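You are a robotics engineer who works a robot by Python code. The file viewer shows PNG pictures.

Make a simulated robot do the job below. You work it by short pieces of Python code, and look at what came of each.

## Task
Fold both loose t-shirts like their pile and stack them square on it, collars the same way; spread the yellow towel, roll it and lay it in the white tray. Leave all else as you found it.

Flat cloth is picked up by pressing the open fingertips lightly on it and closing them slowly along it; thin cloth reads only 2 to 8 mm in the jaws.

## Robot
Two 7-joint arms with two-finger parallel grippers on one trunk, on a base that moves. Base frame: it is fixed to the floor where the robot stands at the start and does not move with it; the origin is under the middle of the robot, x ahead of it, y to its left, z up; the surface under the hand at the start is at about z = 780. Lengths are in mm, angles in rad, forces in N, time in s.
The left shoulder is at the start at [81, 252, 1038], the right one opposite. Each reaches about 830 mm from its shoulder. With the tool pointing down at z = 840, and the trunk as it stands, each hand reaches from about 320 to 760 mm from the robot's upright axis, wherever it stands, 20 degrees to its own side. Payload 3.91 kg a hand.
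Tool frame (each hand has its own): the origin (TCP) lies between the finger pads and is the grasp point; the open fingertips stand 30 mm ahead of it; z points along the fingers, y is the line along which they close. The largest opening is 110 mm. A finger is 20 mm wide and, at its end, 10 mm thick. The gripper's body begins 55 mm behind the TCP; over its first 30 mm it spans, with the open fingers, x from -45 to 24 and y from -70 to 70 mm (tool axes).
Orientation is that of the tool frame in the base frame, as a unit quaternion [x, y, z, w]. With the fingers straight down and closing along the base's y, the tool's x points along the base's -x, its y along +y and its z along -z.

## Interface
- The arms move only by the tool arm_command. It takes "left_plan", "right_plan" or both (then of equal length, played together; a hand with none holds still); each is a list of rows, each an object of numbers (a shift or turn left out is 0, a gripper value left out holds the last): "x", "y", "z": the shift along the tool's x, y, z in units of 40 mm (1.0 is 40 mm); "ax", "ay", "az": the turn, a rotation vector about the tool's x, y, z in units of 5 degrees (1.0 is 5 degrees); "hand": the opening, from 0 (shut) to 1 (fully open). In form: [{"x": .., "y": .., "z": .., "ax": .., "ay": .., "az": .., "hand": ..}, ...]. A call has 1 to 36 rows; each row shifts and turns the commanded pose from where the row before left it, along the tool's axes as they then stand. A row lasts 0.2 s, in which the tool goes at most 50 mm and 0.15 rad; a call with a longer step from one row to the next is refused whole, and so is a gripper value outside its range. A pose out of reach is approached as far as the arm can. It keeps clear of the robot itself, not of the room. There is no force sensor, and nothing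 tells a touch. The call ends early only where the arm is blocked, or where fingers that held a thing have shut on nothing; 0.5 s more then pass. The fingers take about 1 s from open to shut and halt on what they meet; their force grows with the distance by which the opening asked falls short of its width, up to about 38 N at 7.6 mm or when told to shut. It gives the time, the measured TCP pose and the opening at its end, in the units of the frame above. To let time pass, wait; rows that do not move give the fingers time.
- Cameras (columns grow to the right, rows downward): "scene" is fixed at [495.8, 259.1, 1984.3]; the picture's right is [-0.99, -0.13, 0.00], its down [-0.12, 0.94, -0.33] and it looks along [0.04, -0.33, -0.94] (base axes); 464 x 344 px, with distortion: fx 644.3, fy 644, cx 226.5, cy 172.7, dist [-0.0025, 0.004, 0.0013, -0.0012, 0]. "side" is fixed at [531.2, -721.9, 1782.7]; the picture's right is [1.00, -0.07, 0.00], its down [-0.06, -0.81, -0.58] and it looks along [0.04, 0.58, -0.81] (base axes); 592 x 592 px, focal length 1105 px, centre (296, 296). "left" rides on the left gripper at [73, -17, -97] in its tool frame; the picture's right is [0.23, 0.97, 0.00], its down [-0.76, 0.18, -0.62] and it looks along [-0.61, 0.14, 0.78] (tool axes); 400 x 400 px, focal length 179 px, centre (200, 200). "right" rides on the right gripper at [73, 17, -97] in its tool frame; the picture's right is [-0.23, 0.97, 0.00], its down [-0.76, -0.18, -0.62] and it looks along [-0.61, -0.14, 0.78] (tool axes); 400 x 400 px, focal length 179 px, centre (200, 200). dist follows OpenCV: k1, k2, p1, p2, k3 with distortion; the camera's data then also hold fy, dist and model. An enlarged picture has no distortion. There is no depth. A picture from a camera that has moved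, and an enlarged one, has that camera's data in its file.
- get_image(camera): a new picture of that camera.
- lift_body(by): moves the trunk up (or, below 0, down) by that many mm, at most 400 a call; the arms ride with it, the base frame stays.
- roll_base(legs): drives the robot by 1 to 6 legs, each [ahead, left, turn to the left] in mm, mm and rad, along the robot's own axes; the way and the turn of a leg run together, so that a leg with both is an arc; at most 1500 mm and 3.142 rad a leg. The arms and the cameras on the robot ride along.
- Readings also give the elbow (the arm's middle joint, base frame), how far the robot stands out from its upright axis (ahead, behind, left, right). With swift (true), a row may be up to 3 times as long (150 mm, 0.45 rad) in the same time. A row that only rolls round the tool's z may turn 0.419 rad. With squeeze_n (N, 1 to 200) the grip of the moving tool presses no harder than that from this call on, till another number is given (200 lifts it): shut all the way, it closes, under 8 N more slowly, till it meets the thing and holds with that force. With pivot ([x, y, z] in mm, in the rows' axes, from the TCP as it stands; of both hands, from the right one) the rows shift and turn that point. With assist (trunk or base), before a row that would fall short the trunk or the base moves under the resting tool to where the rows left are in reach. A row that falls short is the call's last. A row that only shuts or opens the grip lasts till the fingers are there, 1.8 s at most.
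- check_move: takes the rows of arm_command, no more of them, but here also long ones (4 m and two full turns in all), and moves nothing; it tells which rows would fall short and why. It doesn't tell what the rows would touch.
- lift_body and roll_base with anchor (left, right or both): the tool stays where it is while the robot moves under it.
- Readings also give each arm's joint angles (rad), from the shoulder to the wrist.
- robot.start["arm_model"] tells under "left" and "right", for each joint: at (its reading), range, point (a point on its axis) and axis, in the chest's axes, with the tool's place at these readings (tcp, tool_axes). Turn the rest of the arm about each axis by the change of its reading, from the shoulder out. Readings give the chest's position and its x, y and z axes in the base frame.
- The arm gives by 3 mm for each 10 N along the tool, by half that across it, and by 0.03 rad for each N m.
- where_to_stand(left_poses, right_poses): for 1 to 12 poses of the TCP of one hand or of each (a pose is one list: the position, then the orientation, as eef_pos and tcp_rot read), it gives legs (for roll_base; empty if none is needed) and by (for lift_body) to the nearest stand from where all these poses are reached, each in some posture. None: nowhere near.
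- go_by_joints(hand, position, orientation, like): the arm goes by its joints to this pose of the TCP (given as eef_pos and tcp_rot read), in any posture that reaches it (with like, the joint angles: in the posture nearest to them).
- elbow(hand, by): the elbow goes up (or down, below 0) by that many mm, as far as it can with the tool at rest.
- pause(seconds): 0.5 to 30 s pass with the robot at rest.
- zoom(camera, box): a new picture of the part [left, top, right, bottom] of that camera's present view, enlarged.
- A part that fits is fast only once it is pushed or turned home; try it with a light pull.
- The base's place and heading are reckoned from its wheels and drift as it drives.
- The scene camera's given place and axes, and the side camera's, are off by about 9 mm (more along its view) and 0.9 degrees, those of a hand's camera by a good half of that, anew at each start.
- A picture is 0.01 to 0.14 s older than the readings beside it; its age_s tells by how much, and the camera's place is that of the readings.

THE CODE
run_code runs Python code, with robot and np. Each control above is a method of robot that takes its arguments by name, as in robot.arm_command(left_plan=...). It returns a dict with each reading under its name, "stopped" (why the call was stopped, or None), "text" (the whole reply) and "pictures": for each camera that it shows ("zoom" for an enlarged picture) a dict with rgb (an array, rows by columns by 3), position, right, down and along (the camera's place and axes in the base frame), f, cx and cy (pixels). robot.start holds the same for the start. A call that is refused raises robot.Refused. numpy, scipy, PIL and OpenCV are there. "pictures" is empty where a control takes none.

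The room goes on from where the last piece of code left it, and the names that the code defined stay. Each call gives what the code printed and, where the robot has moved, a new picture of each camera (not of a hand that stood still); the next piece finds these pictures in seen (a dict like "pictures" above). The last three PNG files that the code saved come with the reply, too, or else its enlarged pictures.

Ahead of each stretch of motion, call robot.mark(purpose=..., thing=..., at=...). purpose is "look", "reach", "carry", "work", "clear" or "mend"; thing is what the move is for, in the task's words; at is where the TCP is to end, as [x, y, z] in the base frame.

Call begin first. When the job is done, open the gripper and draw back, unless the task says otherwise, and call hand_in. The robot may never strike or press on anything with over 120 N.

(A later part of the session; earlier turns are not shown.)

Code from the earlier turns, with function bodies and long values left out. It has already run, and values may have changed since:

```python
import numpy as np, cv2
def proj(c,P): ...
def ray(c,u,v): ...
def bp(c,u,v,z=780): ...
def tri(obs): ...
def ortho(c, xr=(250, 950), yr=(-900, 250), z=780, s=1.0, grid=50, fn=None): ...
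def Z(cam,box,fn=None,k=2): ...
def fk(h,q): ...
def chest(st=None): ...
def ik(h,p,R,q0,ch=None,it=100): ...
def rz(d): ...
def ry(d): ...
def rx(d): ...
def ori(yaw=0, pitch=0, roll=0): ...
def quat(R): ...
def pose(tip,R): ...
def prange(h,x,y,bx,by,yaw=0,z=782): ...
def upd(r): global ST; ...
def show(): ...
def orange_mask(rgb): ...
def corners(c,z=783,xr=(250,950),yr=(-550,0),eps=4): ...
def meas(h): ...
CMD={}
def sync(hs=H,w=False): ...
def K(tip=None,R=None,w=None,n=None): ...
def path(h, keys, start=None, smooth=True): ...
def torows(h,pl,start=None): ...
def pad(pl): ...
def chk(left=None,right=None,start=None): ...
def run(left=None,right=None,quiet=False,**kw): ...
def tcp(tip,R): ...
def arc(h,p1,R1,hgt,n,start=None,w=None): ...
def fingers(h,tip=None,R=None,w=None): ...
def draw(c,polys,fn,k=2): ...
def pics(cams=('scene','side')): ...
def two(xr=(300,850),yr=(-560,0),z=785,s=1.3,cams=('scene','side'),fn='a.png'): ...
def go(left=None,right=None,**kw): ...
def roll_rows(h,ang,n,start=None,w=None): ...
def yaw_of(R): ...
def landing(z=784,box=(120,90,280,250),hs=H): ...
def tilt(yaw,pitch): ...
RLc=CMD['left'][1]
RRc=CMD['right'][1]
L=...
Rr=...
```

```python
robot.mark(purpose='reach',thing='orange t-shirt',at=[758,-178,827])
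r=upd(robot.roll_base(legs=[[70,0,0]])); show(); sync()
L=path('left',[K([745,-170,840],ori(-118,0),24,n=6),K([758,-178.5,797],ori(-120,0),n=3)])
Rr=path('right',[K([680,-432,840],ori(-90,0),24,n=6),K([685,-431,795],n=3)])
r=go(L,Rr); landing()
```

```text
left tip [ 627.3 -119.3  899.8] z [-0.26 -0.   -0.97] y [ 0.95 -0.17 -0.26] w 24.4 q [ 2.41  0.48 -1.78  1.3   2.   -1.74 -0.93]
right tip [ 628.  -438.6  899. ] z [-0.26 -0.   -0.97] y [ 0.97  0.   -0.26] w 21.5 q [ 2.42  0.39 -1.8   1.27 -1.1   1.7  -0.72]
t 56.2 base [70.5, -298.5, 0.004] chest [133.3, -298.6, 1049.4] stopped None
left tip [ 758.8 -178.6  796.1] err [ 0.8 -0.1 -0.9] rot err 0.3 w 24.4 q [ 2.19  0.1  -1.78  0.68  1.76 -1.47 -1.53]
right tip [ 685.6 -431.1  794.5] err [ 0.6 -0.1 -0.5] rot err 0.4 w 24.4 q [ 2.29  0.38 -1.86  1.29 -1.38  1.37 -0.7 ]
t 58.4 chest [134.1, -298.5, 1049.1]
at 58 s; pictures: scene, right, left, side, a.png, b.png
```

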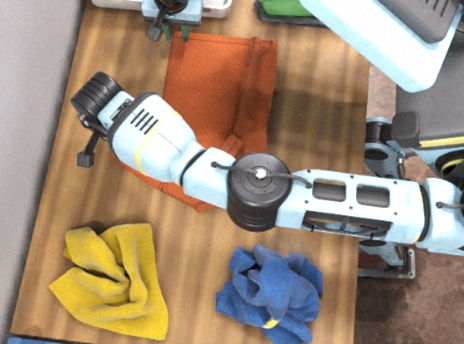

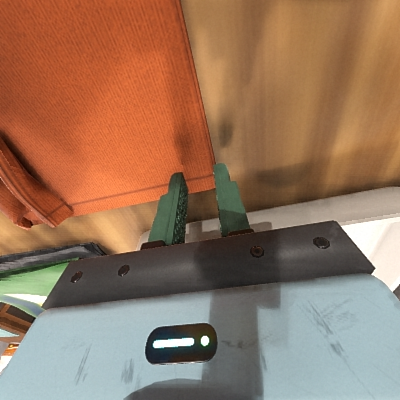

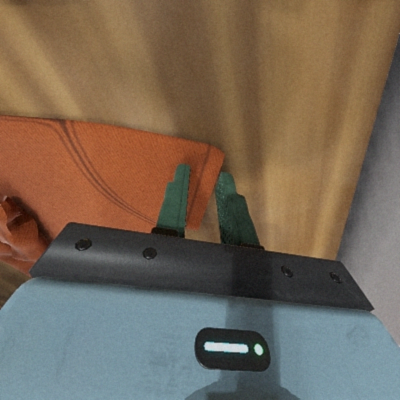

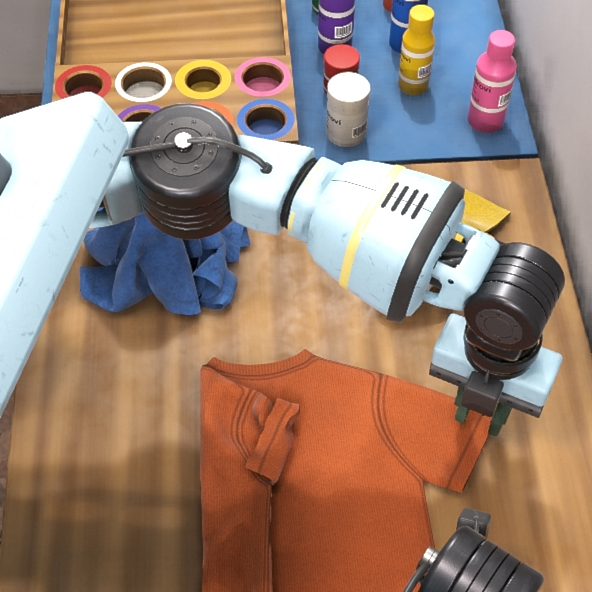

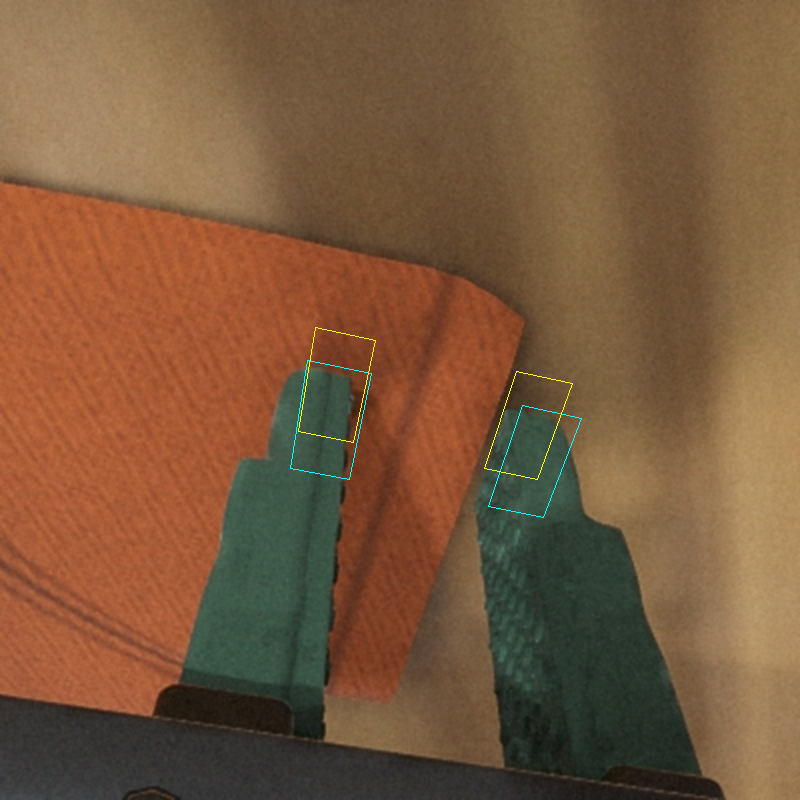

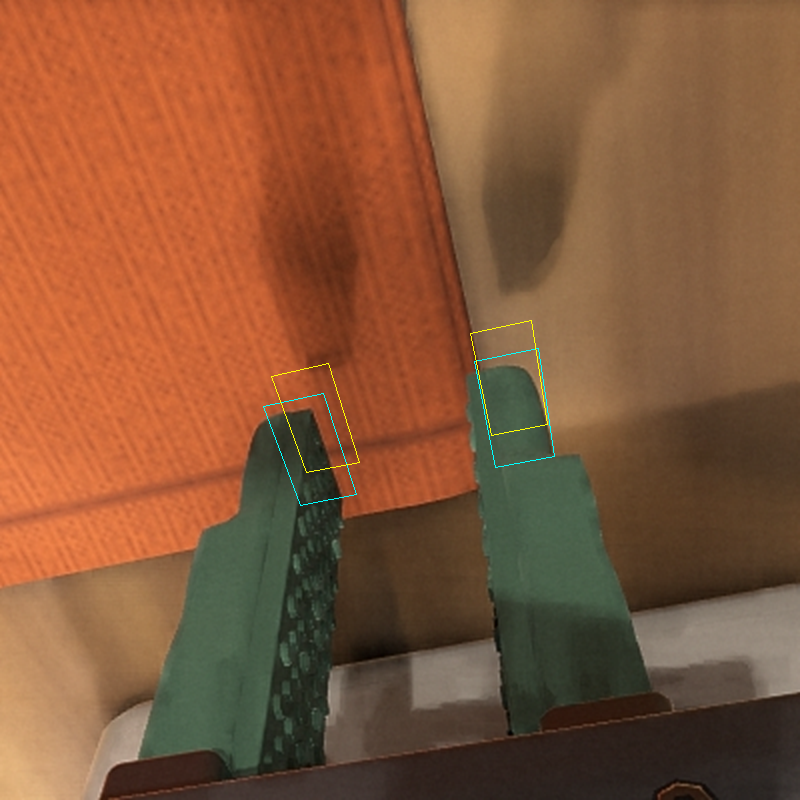

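```python
def pinch(h,tip,inward,keep=1.0,nd=3,nc=6,R=None):
    # come down on tip, then close; the inner finger stays (keep=1)
    tip=np.array(tip,float); w=CMD[h][2]; d=np.r_[np.array(inward,float)/np.linalg.norm(inward),0]*keep*(w-4)/2
    return path(h,[K(tip,R,n=nd),K(n=1),K(tip+d,w=0,n=nc),K(n=1)],smooth=False)
L=pinch('left',[756,-177.5,779],[-.864,.503]);Rr=pinch('right',[682.5,-432,778],[-1,0])
robot.mark(purpose='work',thing='orange t-shirt',at=tcp(*L[-1][:2]))
r=go(L,Rr)
a=Z('left',[120,90,280,250],'a.png');b=Z('right',[120,90,280,250],'b.png')
```

```text
left tip [ 749.7 -173.8  782.4] err [ 2.3 -1.4  3.4] rot err 0.3 w 0.0 q [ 2.18  0.16 -1.78  0.79  1.74 -1.43 -1.48]
right tip [ 672.8 -432.4  777.9] err [ 0.3 -0.4 -0.1] rot err 0.2 w 0.0 q [ 2.28  0.4  -1.9   1.35 -1.39  1.32 -0.65]
t 60.7 chest [133.6, -298.7, 1049.2]
at 61 s; pictures: scene, right, left, side, a.png, b.png
```

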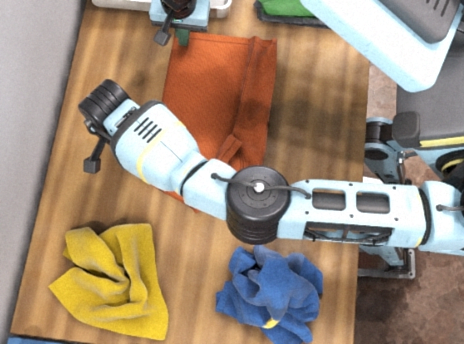

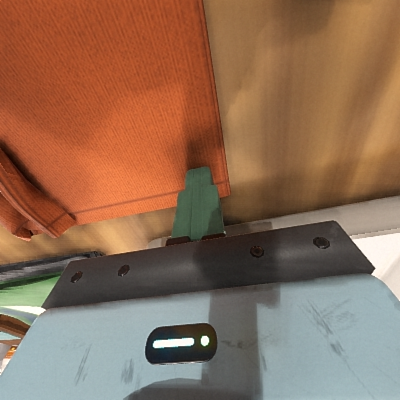

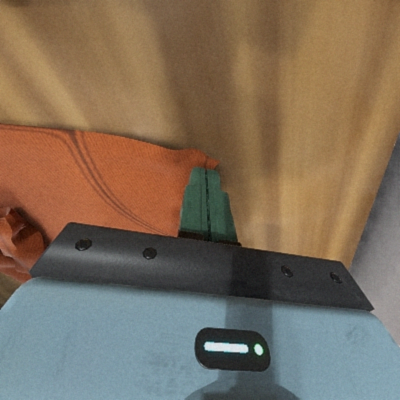

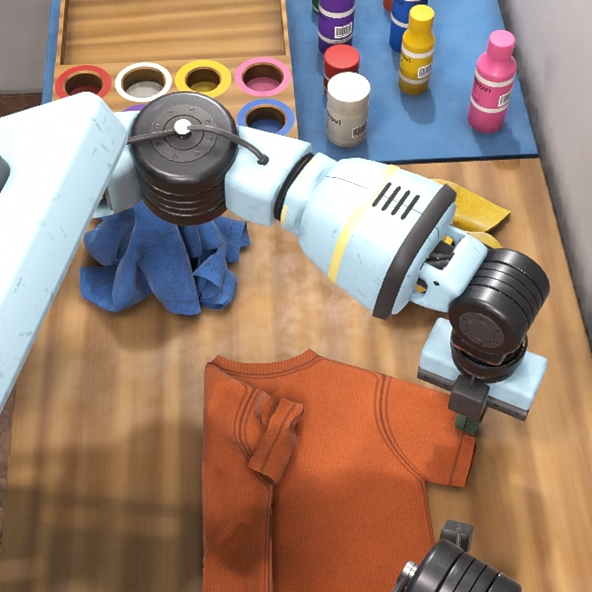

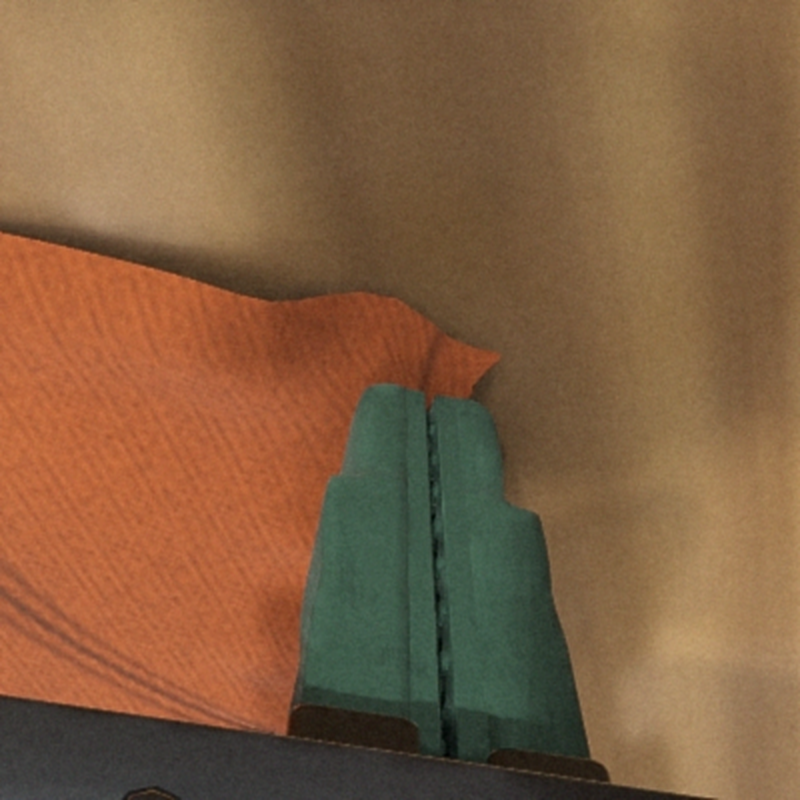

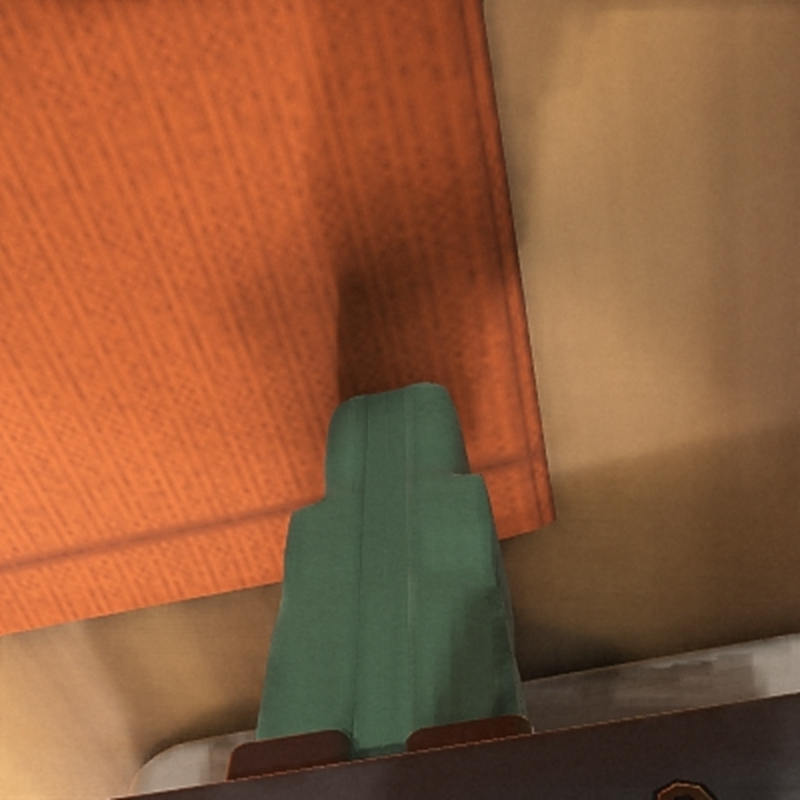

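```python
L=path('left',[K([749,-173.5,794],w=6,n=2),K([751,-175,795],w=34,n=4)],smooth=False)
Rr=path('right',[K([674,-432,790],w=6,n=2),K([677,-432,790],w=31,n=4)],smooth=False)
robot.mark(purpose='mend',thing='orange t-shirt',at=tcp(*L[-1][:2]))
r=go(L,Rr); landing(z=782)
```

```text
left tip [ 751.1 -175.6  793.9] err [ 0.1 -0.6 -1.1] rot err 0.3 w 33.7 q [ 2.19  0.15 -1.77  0.78  1.74 -1.46 -1.49]
right tip [ 678.4 -431.9  789.9] err [ 1.4  0.1 -0.1] rot err 0.1 w 31.1 q [ 2.29  0.39 -1.88  1.33 -1.38  1.35 -0.67]
t 63.1 chest [134.1, -298.5, 1049.1]
at 63 s; pictures: scene, right, left, side, a.png, b.png
```

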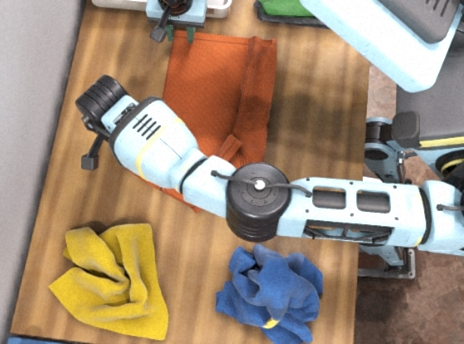

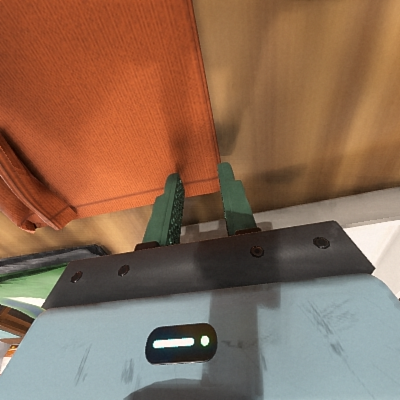

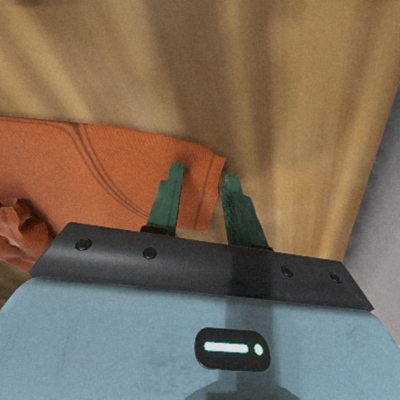

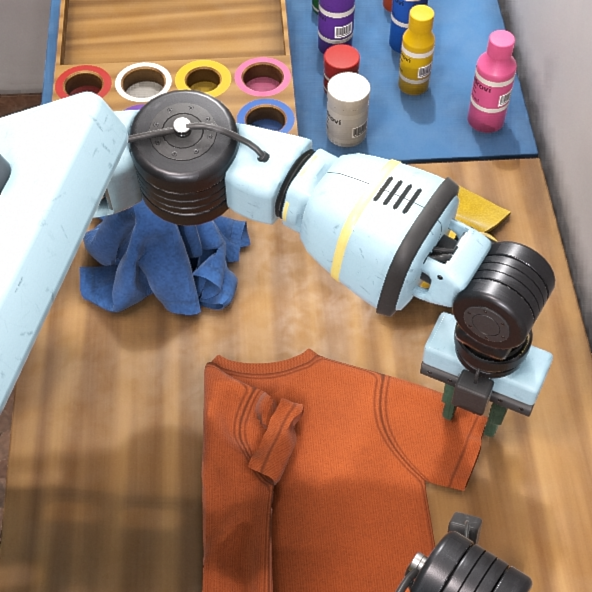

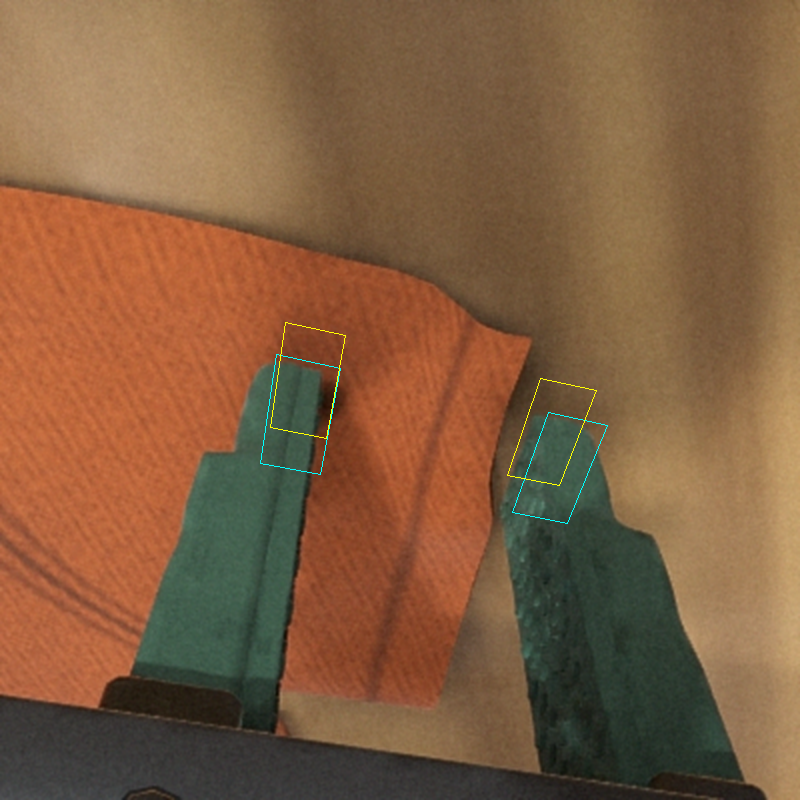

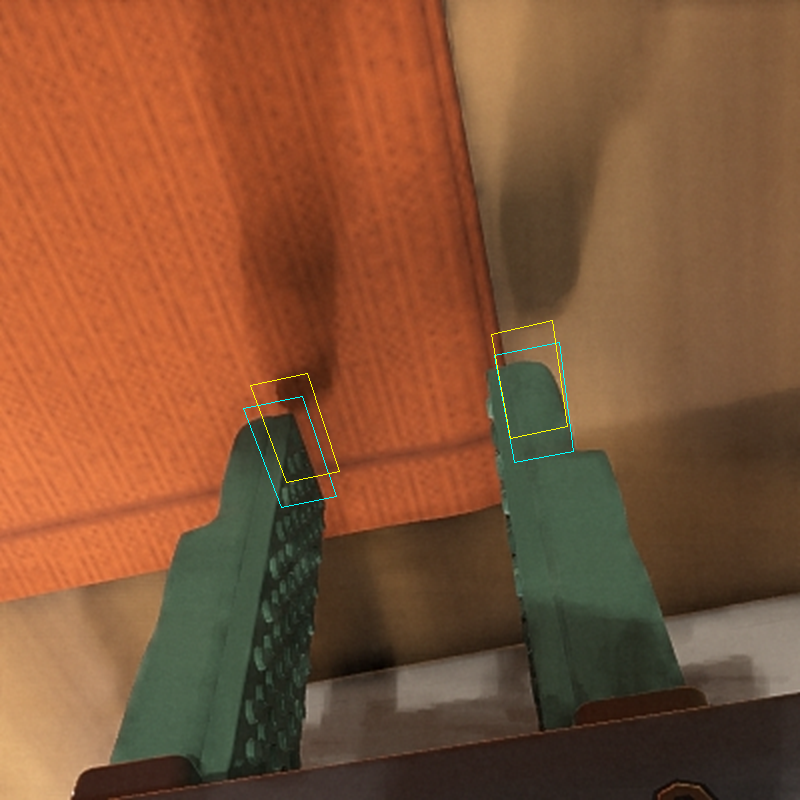

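```python
def press(tg,want=2.0,nd=3,maxit=3):
    # tg: {hand: tip}; go down, and lower by small steps until each hand is held back by about want mm
    run(**{h:path(h,[K(p,n=nd)]) for h,p in tg.items()},quiet=True)
    for it in range(maxit):
        e={h:meas(h)[0][2]-CMD[h][0][2] for h in tg}; print('held back',{h:round(v,1) for h,v in e.items()},{h:round(meas(h)[0][2],1) for h in tg})
        nx={h:path(h,[K(CMD[h][0]-[0,0,2.5],n=1)]) for h in tg if e[h]<want*0.5}
        if not nx: break
        run(**nx,quiet=True)
def shut(h,inward,keep=1.0,nc=7):
    w=CMD[h][2]; d=np.r_[np.array(inward,float)/np.linalg.norm(inward),0]*keep*(w-4)/2
    return path(h,[K(CMD[h][0]+d,w=0,n=nc),K(n=1)],smooth=False)
robot.mark(purpose='work',thing='orange t-shirt',at=[745,-172,810])
press({'left':[745,-172,780],'right':[673,-432,775]})
r=go(shut('left',[-.864,.503],0.8),shut('right',[-1,0]))
a=Z('left',[120,90,280,250],'a.png');b=Z('right',[120,90,280,250],'b.png');two(fn='c.png')
```

```text
held back {'left': np.float64(2.5), 'right': np.float64(1.1)} {'left': np.float64(782.5), 'right': np.float64(776.1)}
left tip [ 736.1 -167.1  782.7] err [ 1.4 -1.1  2.7] rot err 0.4 w 4.8 q [ 2.21  0.23 -1.82  0.93  1.75 -1.4  -1.41]
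right tip [ 661.  -431.8  776.1] err [1.5 0.2 1.1] rot err 0.3 w 3.3 q [ 2.28  0.42 -1.9   1.42 -1.41  1.32 -0.61]
t 66.5 chest [133.9, -298.7, 1049.5]
at 67 s; pictures: scene, right, left, side, a.png, b.png, c.png
```

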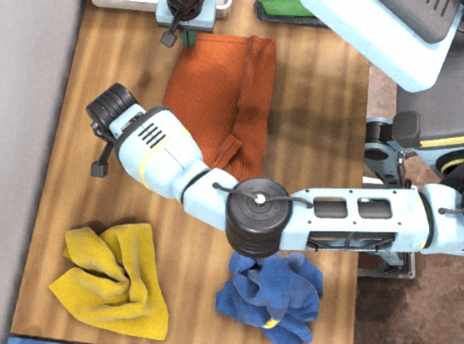

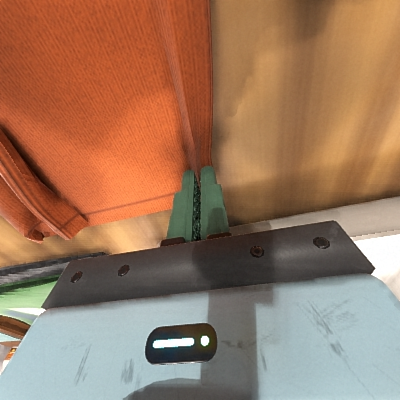

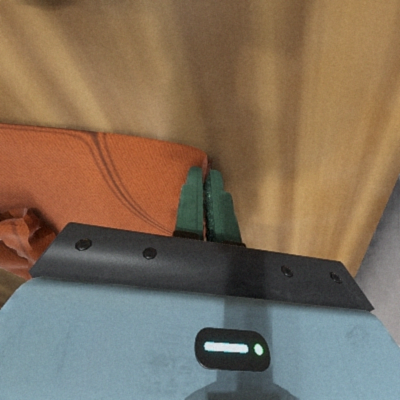

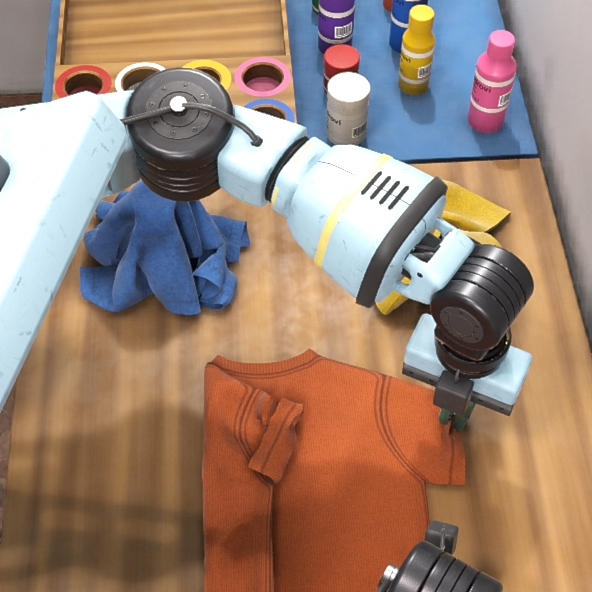

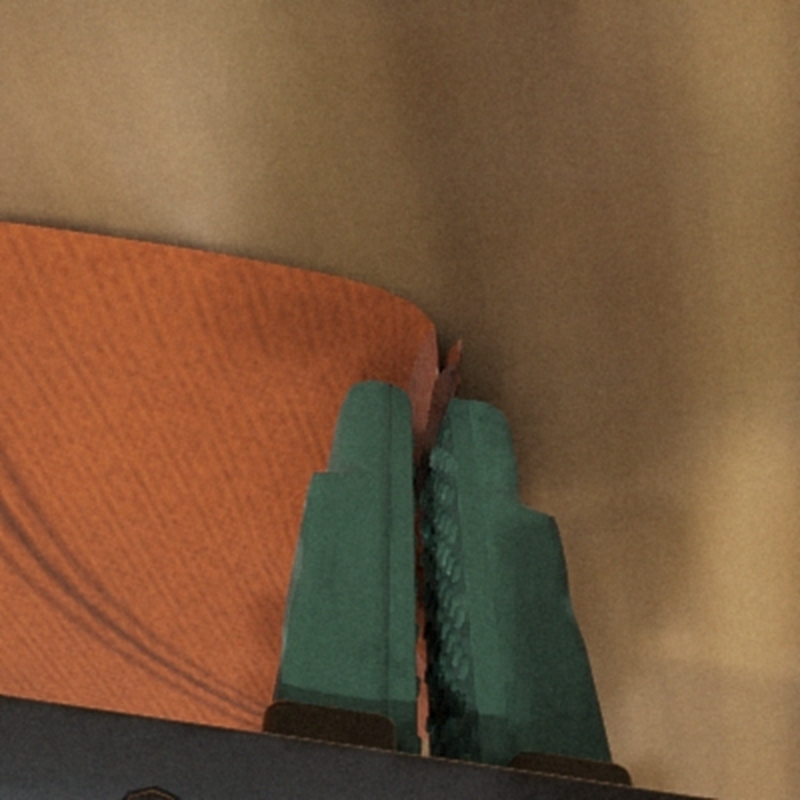

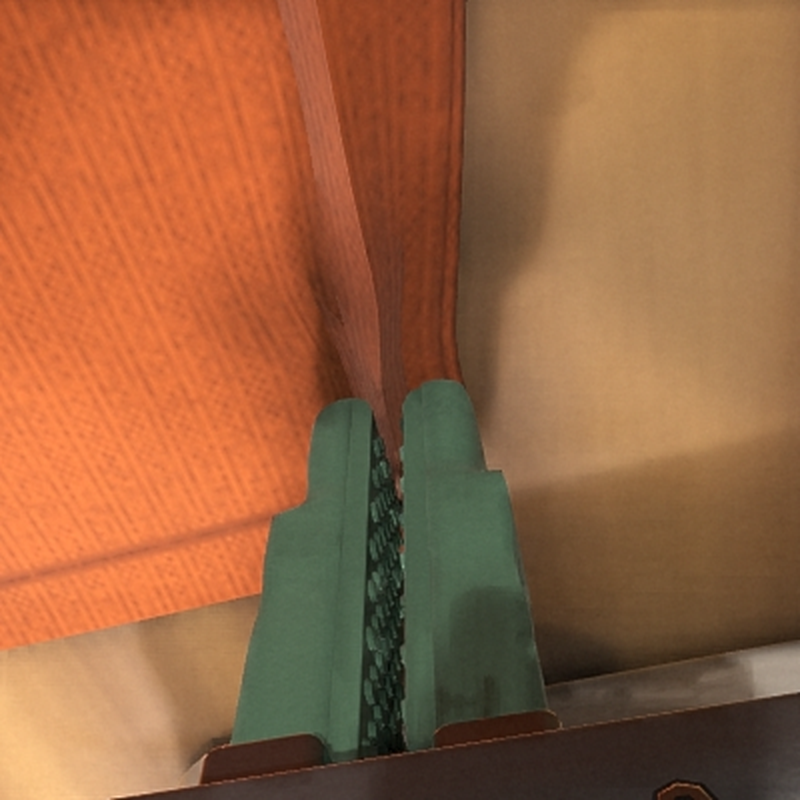

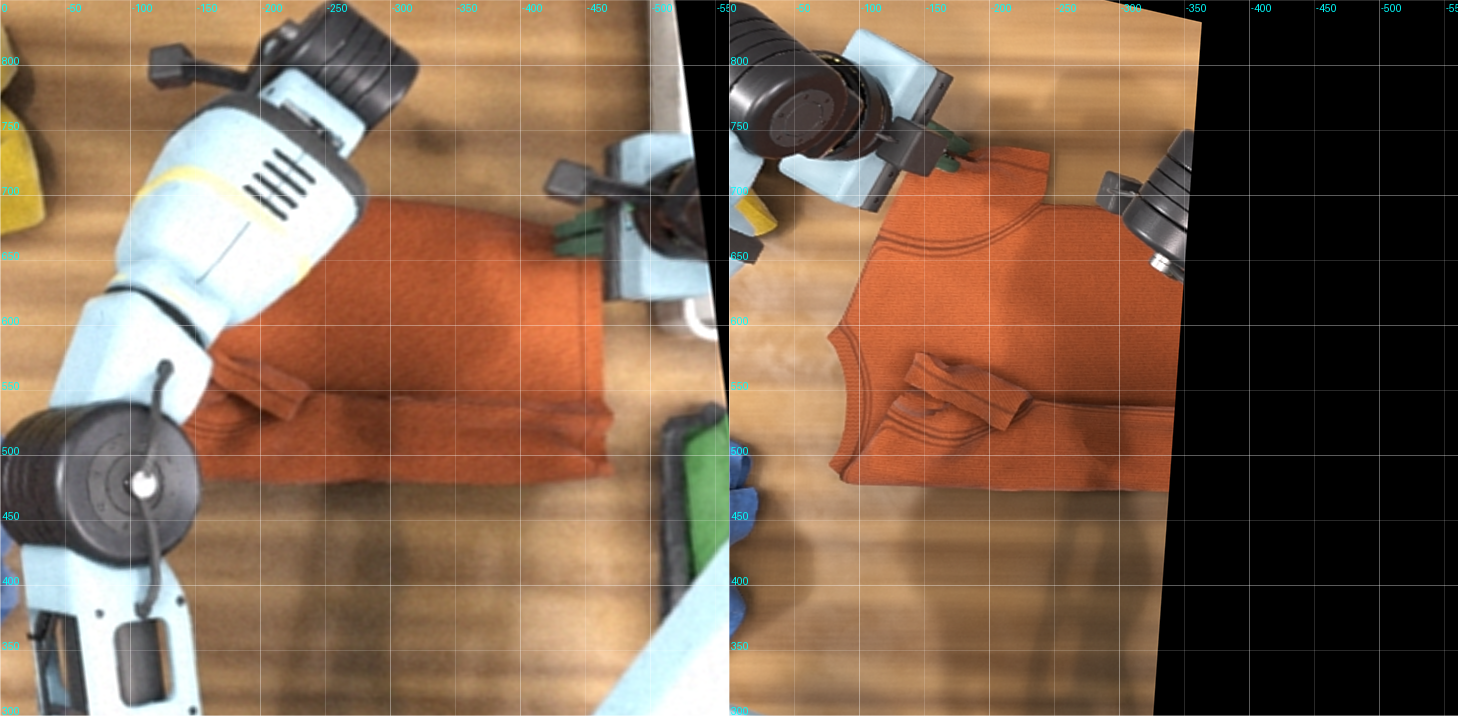

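```python
L=arc('left',[553,-167,812],tilt(-78,38),80,16); Rr=arc('right',[624,-434,799],tilt(-90,42),20,16)
robot.mark(purpose='work',thing='orange t-shirt',at=tcp(*L[-1][:2]))
r=go(L,Rr)
a=Z('left',[80,20,320,260],'a.png');b=Z('right',[80,20,320,260],'b.png');two(fn='c.png')
```

```text
left tip [ 553.7 -167.5  811.4] err [ 0.7 -0.5 -0.6] rot err 0.2 w 4.4 q [ 2.34  0.62 -1.96  2.37  0.81 -1.43  0.52]
right tip [ 625.6 -434.2  798.9] err [ 1.6 -0.2 -0.1] rot err 0.1 w 3.3 q [ 2.37  0.6  -2.07  2.16 -2.41  1.25  0.26]
t 70.6 chest [134.1, -298.7, 1049.3]
at 72 s; pictures: scene, right, left, side, a.png, b.png, c.png
```

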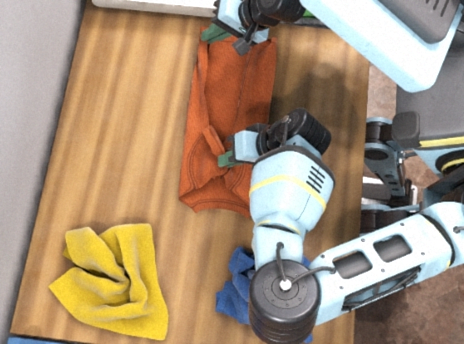

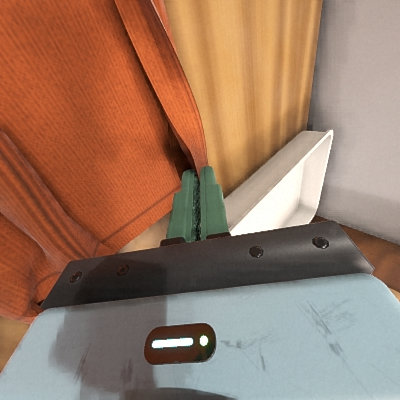

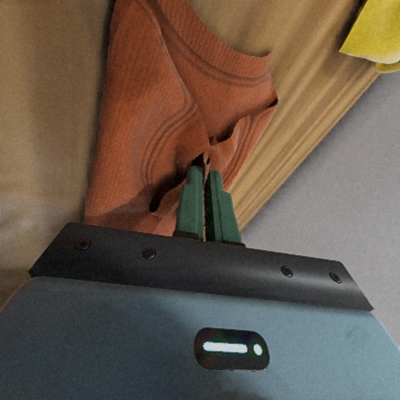

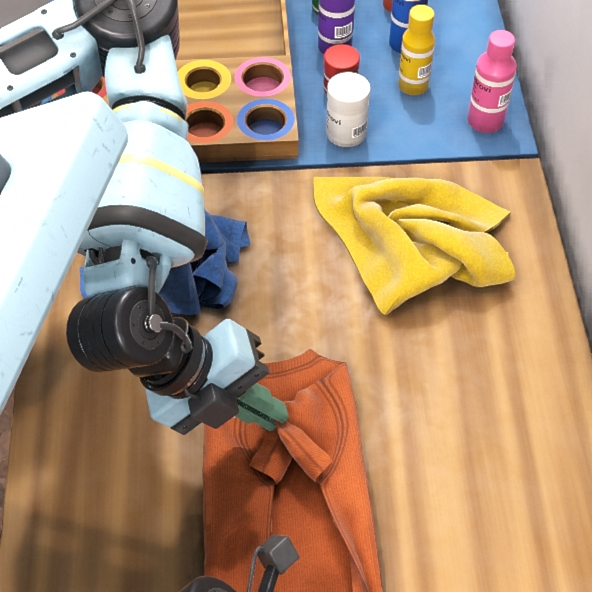

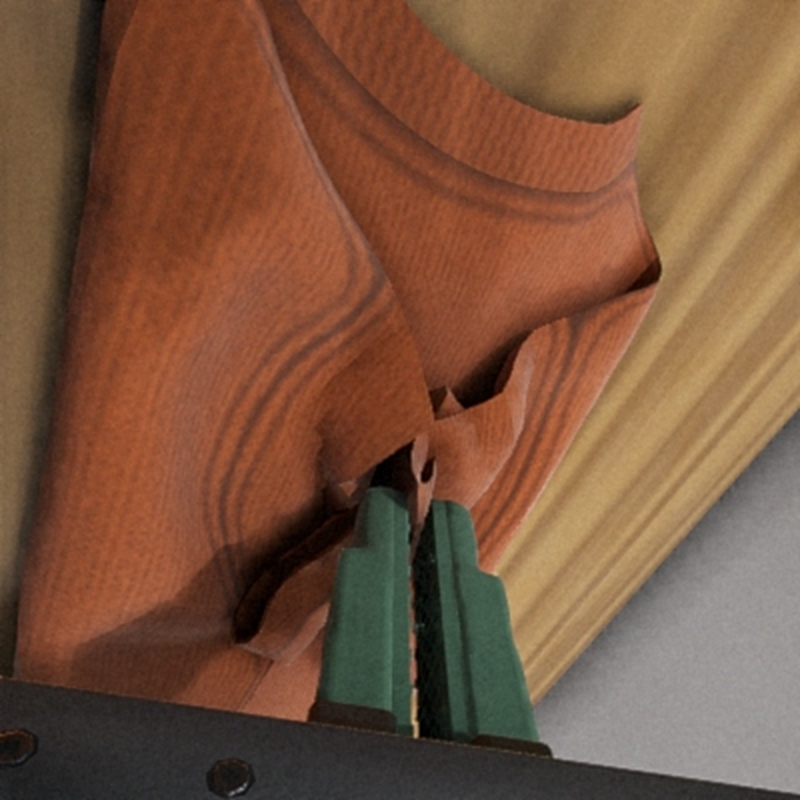

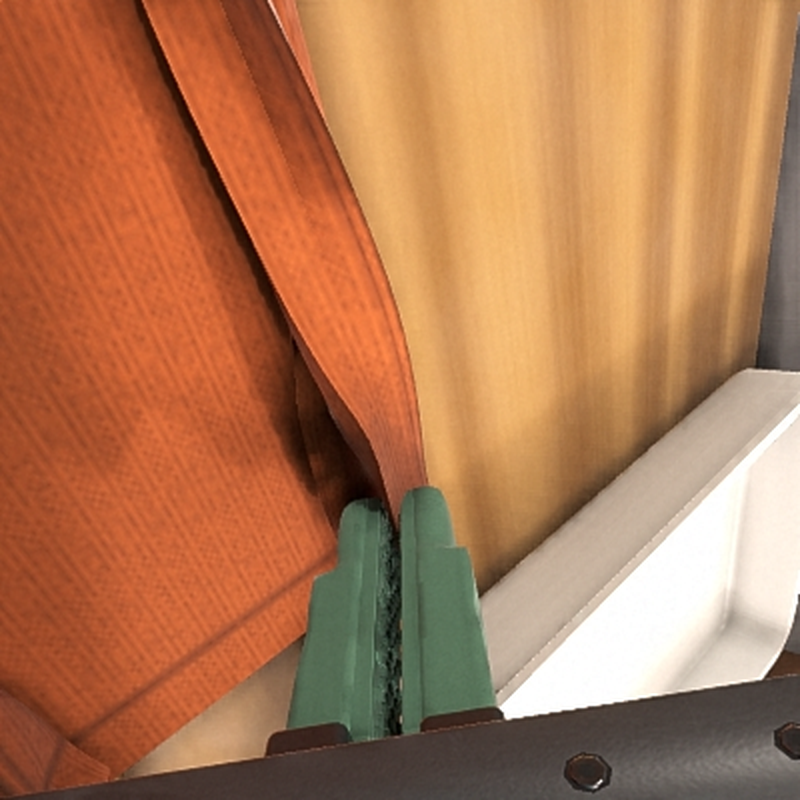

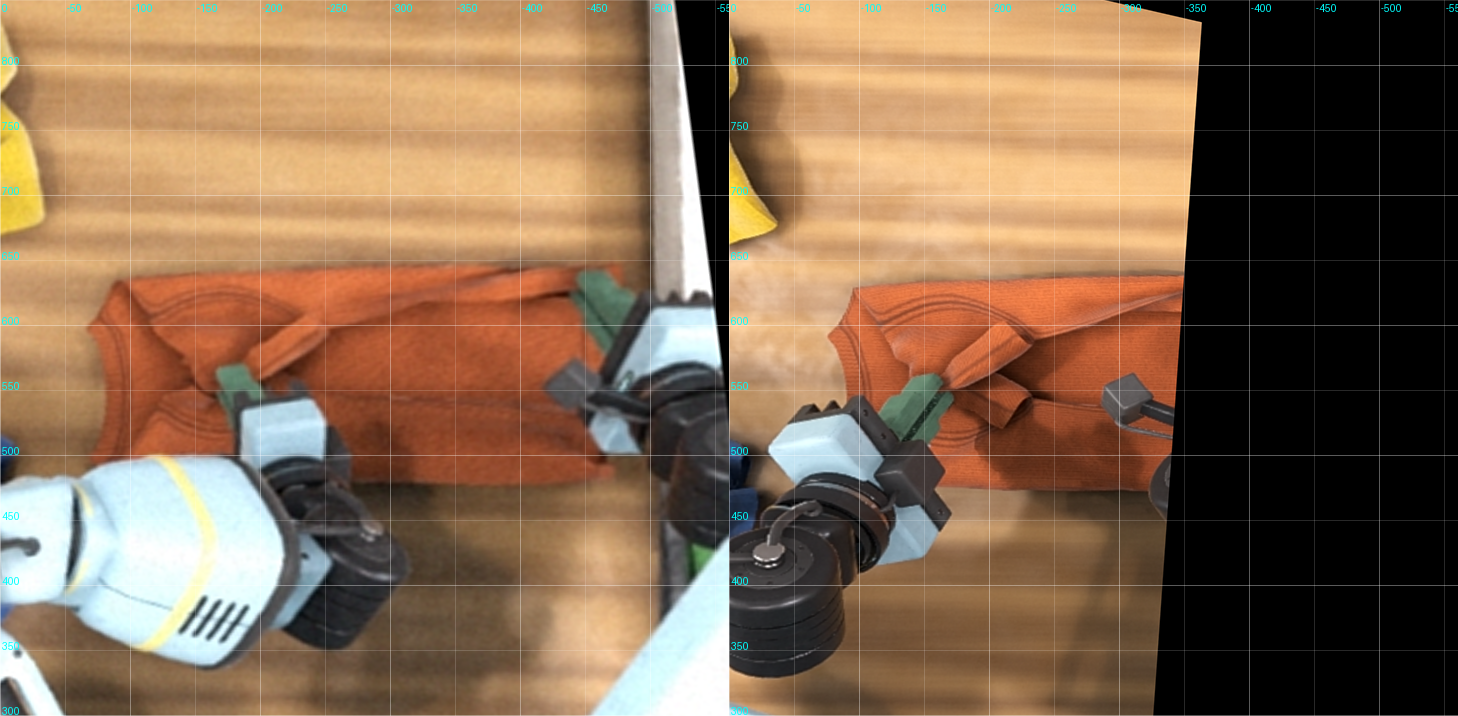

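```python
RLc=CMD['left'][1];RRc=CMD['right'][1]
pl=np.array([545,-168,810.]);pr=np.array([616,-434,797.])
L=path('left',[K(pl,n=2),K(pl+[-2,0,0],w=24,n=3),K(pl-35*RLc[:,2]+[-18,0,-12],n=4),K([500,-60,890],tilt(-80,15),n=5)],smooth=False)
Rr=path('right',[K(pr,n=2),K(pr+[-2,0,0],w=22,n=3),K(pr-35*RRc[:,2]+[-15,0,-12],n=4),K([520,-450,890],tilt(-90,15),n=5)],smooth=False)
robot.mark(purpose='clear',thing='orange t-shirt',at=tcp(*L[-1][:2]))
r=go(L,Rr)
a=Z('side',[170,330,430,590],'a.png');b=Z('scene',[160,20,360,220],'b.png');two(fn='c.png')
```

```text
left tip [500.4 -60.3 889.8] err [ 0.4 -0.3 -0.2] rot err 0.4 w 24.4 q [ 2.6   1.04 -1.83  2.36  1.57 -1.43 -0.1 ]
right tip [ 521.7 -450.5  889.9] err [ 1.7 -0.5 -0.1] rot err 0.1 w 21.8 q [ 2.63  0.72 -1.87  2.24 -1.54  1.35 -0.08]
t 76.2 chest [133.9, -298.5, 1049.6]
at 76 s; pictures: scene, right, left, side, a.png, b.png, c.png
```

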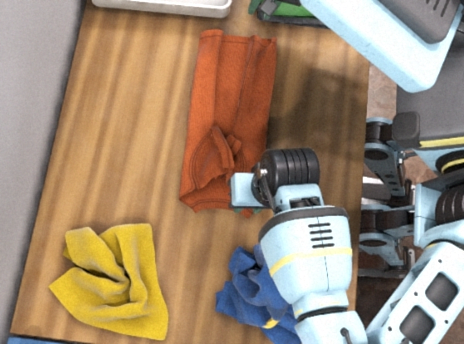

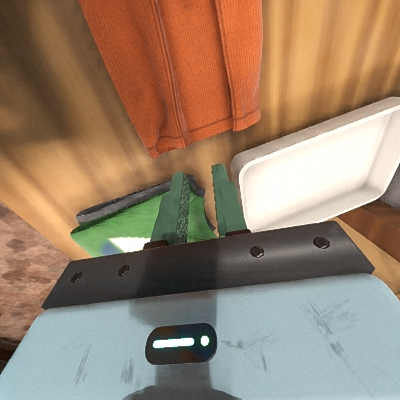

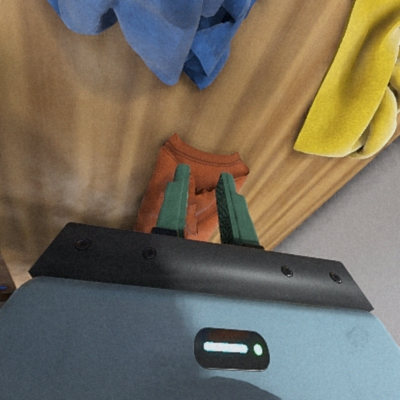

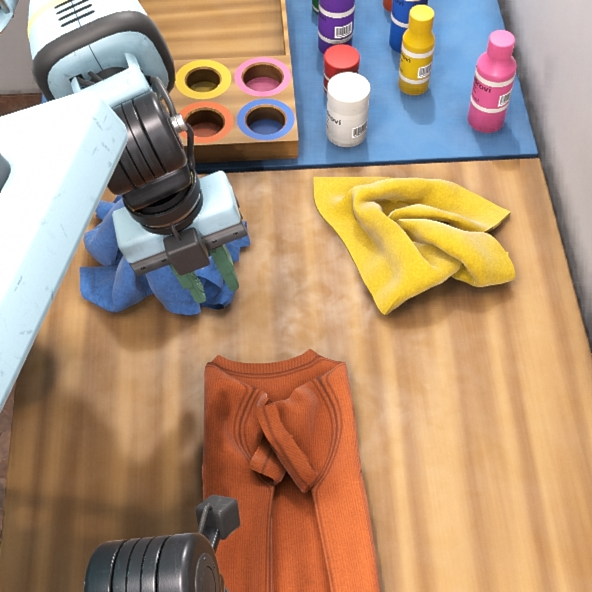

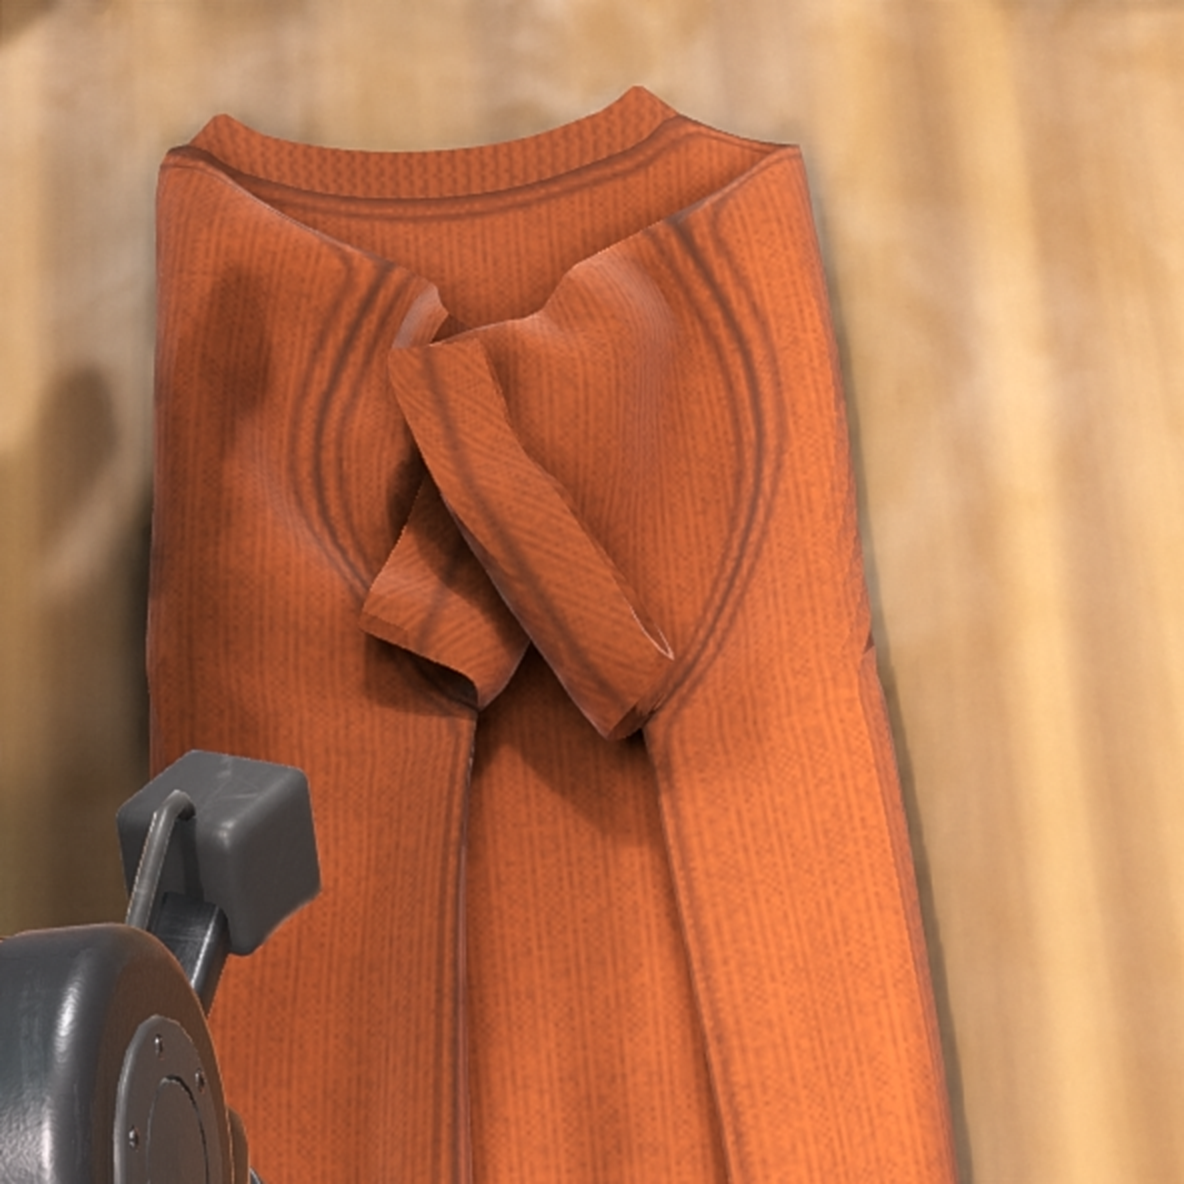

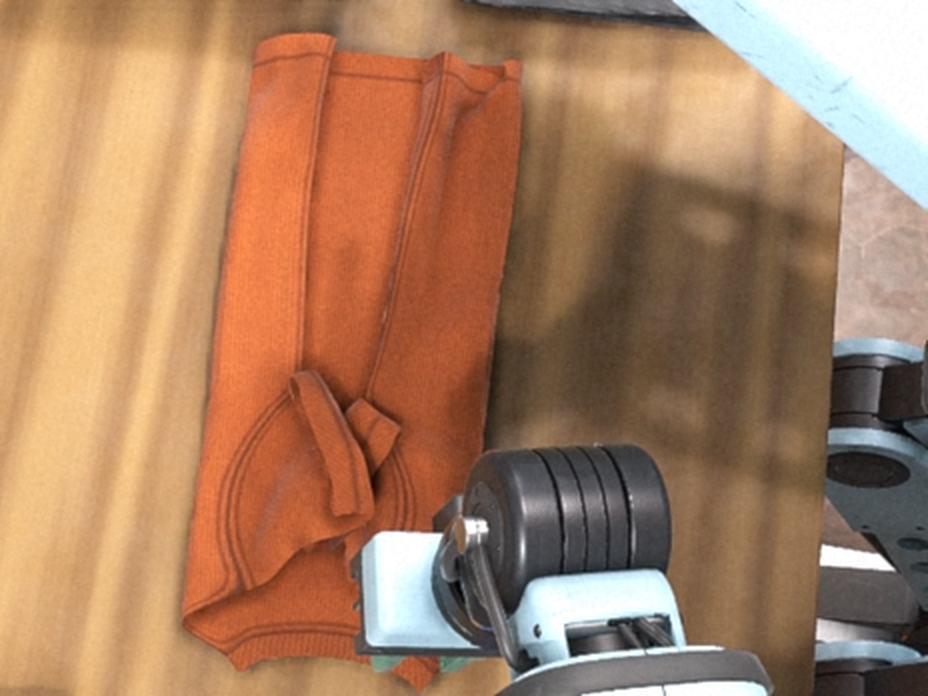

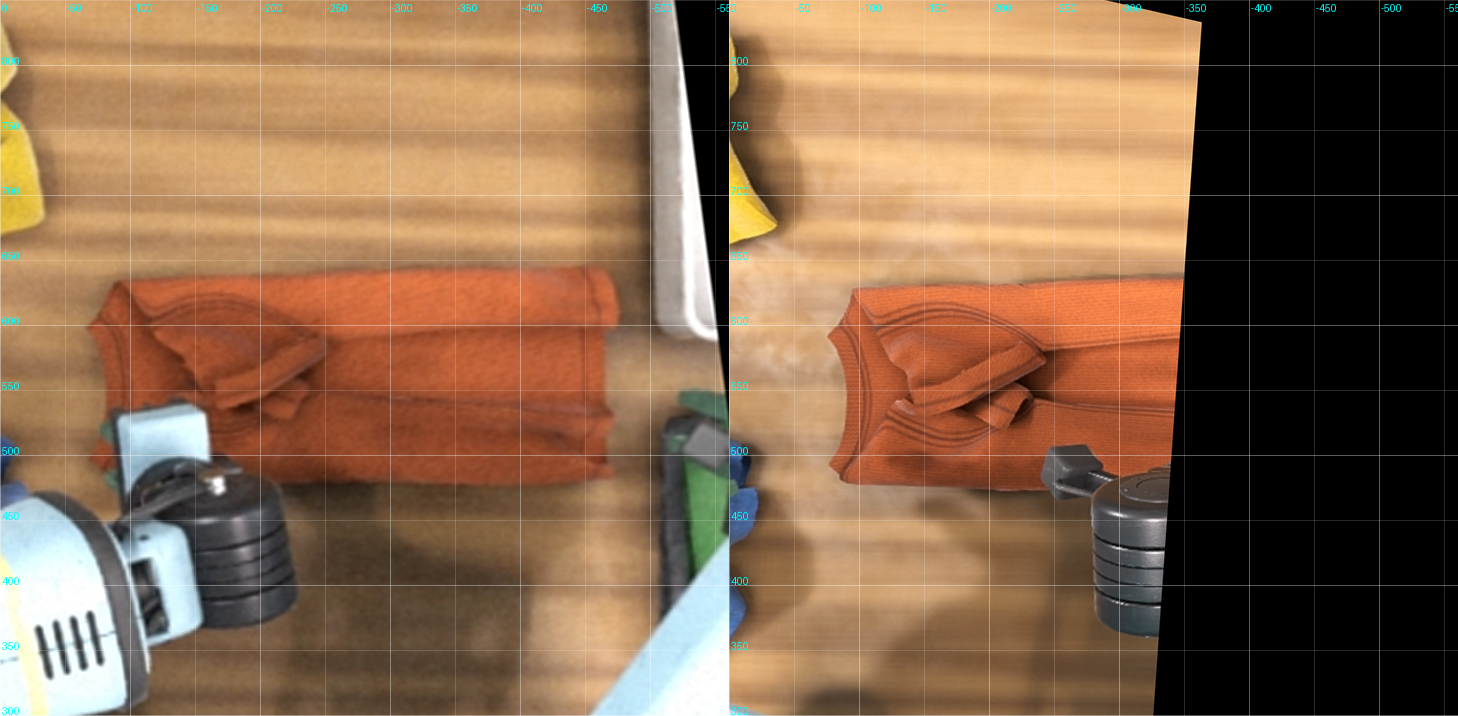

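```python
for nm,p,q in [('neck',(638,87),(240,670)),('Afold',(392,348),(372,514)),('Afree',(485,338),(335,514)),('Bfree',(672,657),(290,378)),('Bfold',(612,738),(318,372)),('nearB',(362,615),(403,428)),('armpit far',(648,730),(300,375)),('armpit near',(476,712),(366,398)),('shoulder',(800,147),(183,612))]:
    P,e=tri([(a,p[0]/2,p[1]/2),(b,q[0]/2,q[1]/2)]); print(nm,np.round(P),np.round(e,1))
zl=Z('left',[130,120,270,260],'a.png'); zr=Z('right',[100,0,280,180],'b.png')
```

```text
neck [595. -70. 776.] [3.3 3.3]
Afold [ 533. -158.  812.] [2.8 2.8]
Afree [ 554. -156.  811.] [2.6 2.6]
Bfree [ 589. -236.  808.] [3.2 3.2]
Bfold [ 575. -247.  794.] [2.8 2.8]
nearB [ 523. -217.  799.] [2.4 2.4]
armpit far [ 585. -245.  792.] [3.9 3.9]
armpit near [ 546. -237.  789.] [2.5 2.5]
shoulder [631. -96. 787.] [3.1 3.1]
at 76 s; pictures: a.png, b.png
```

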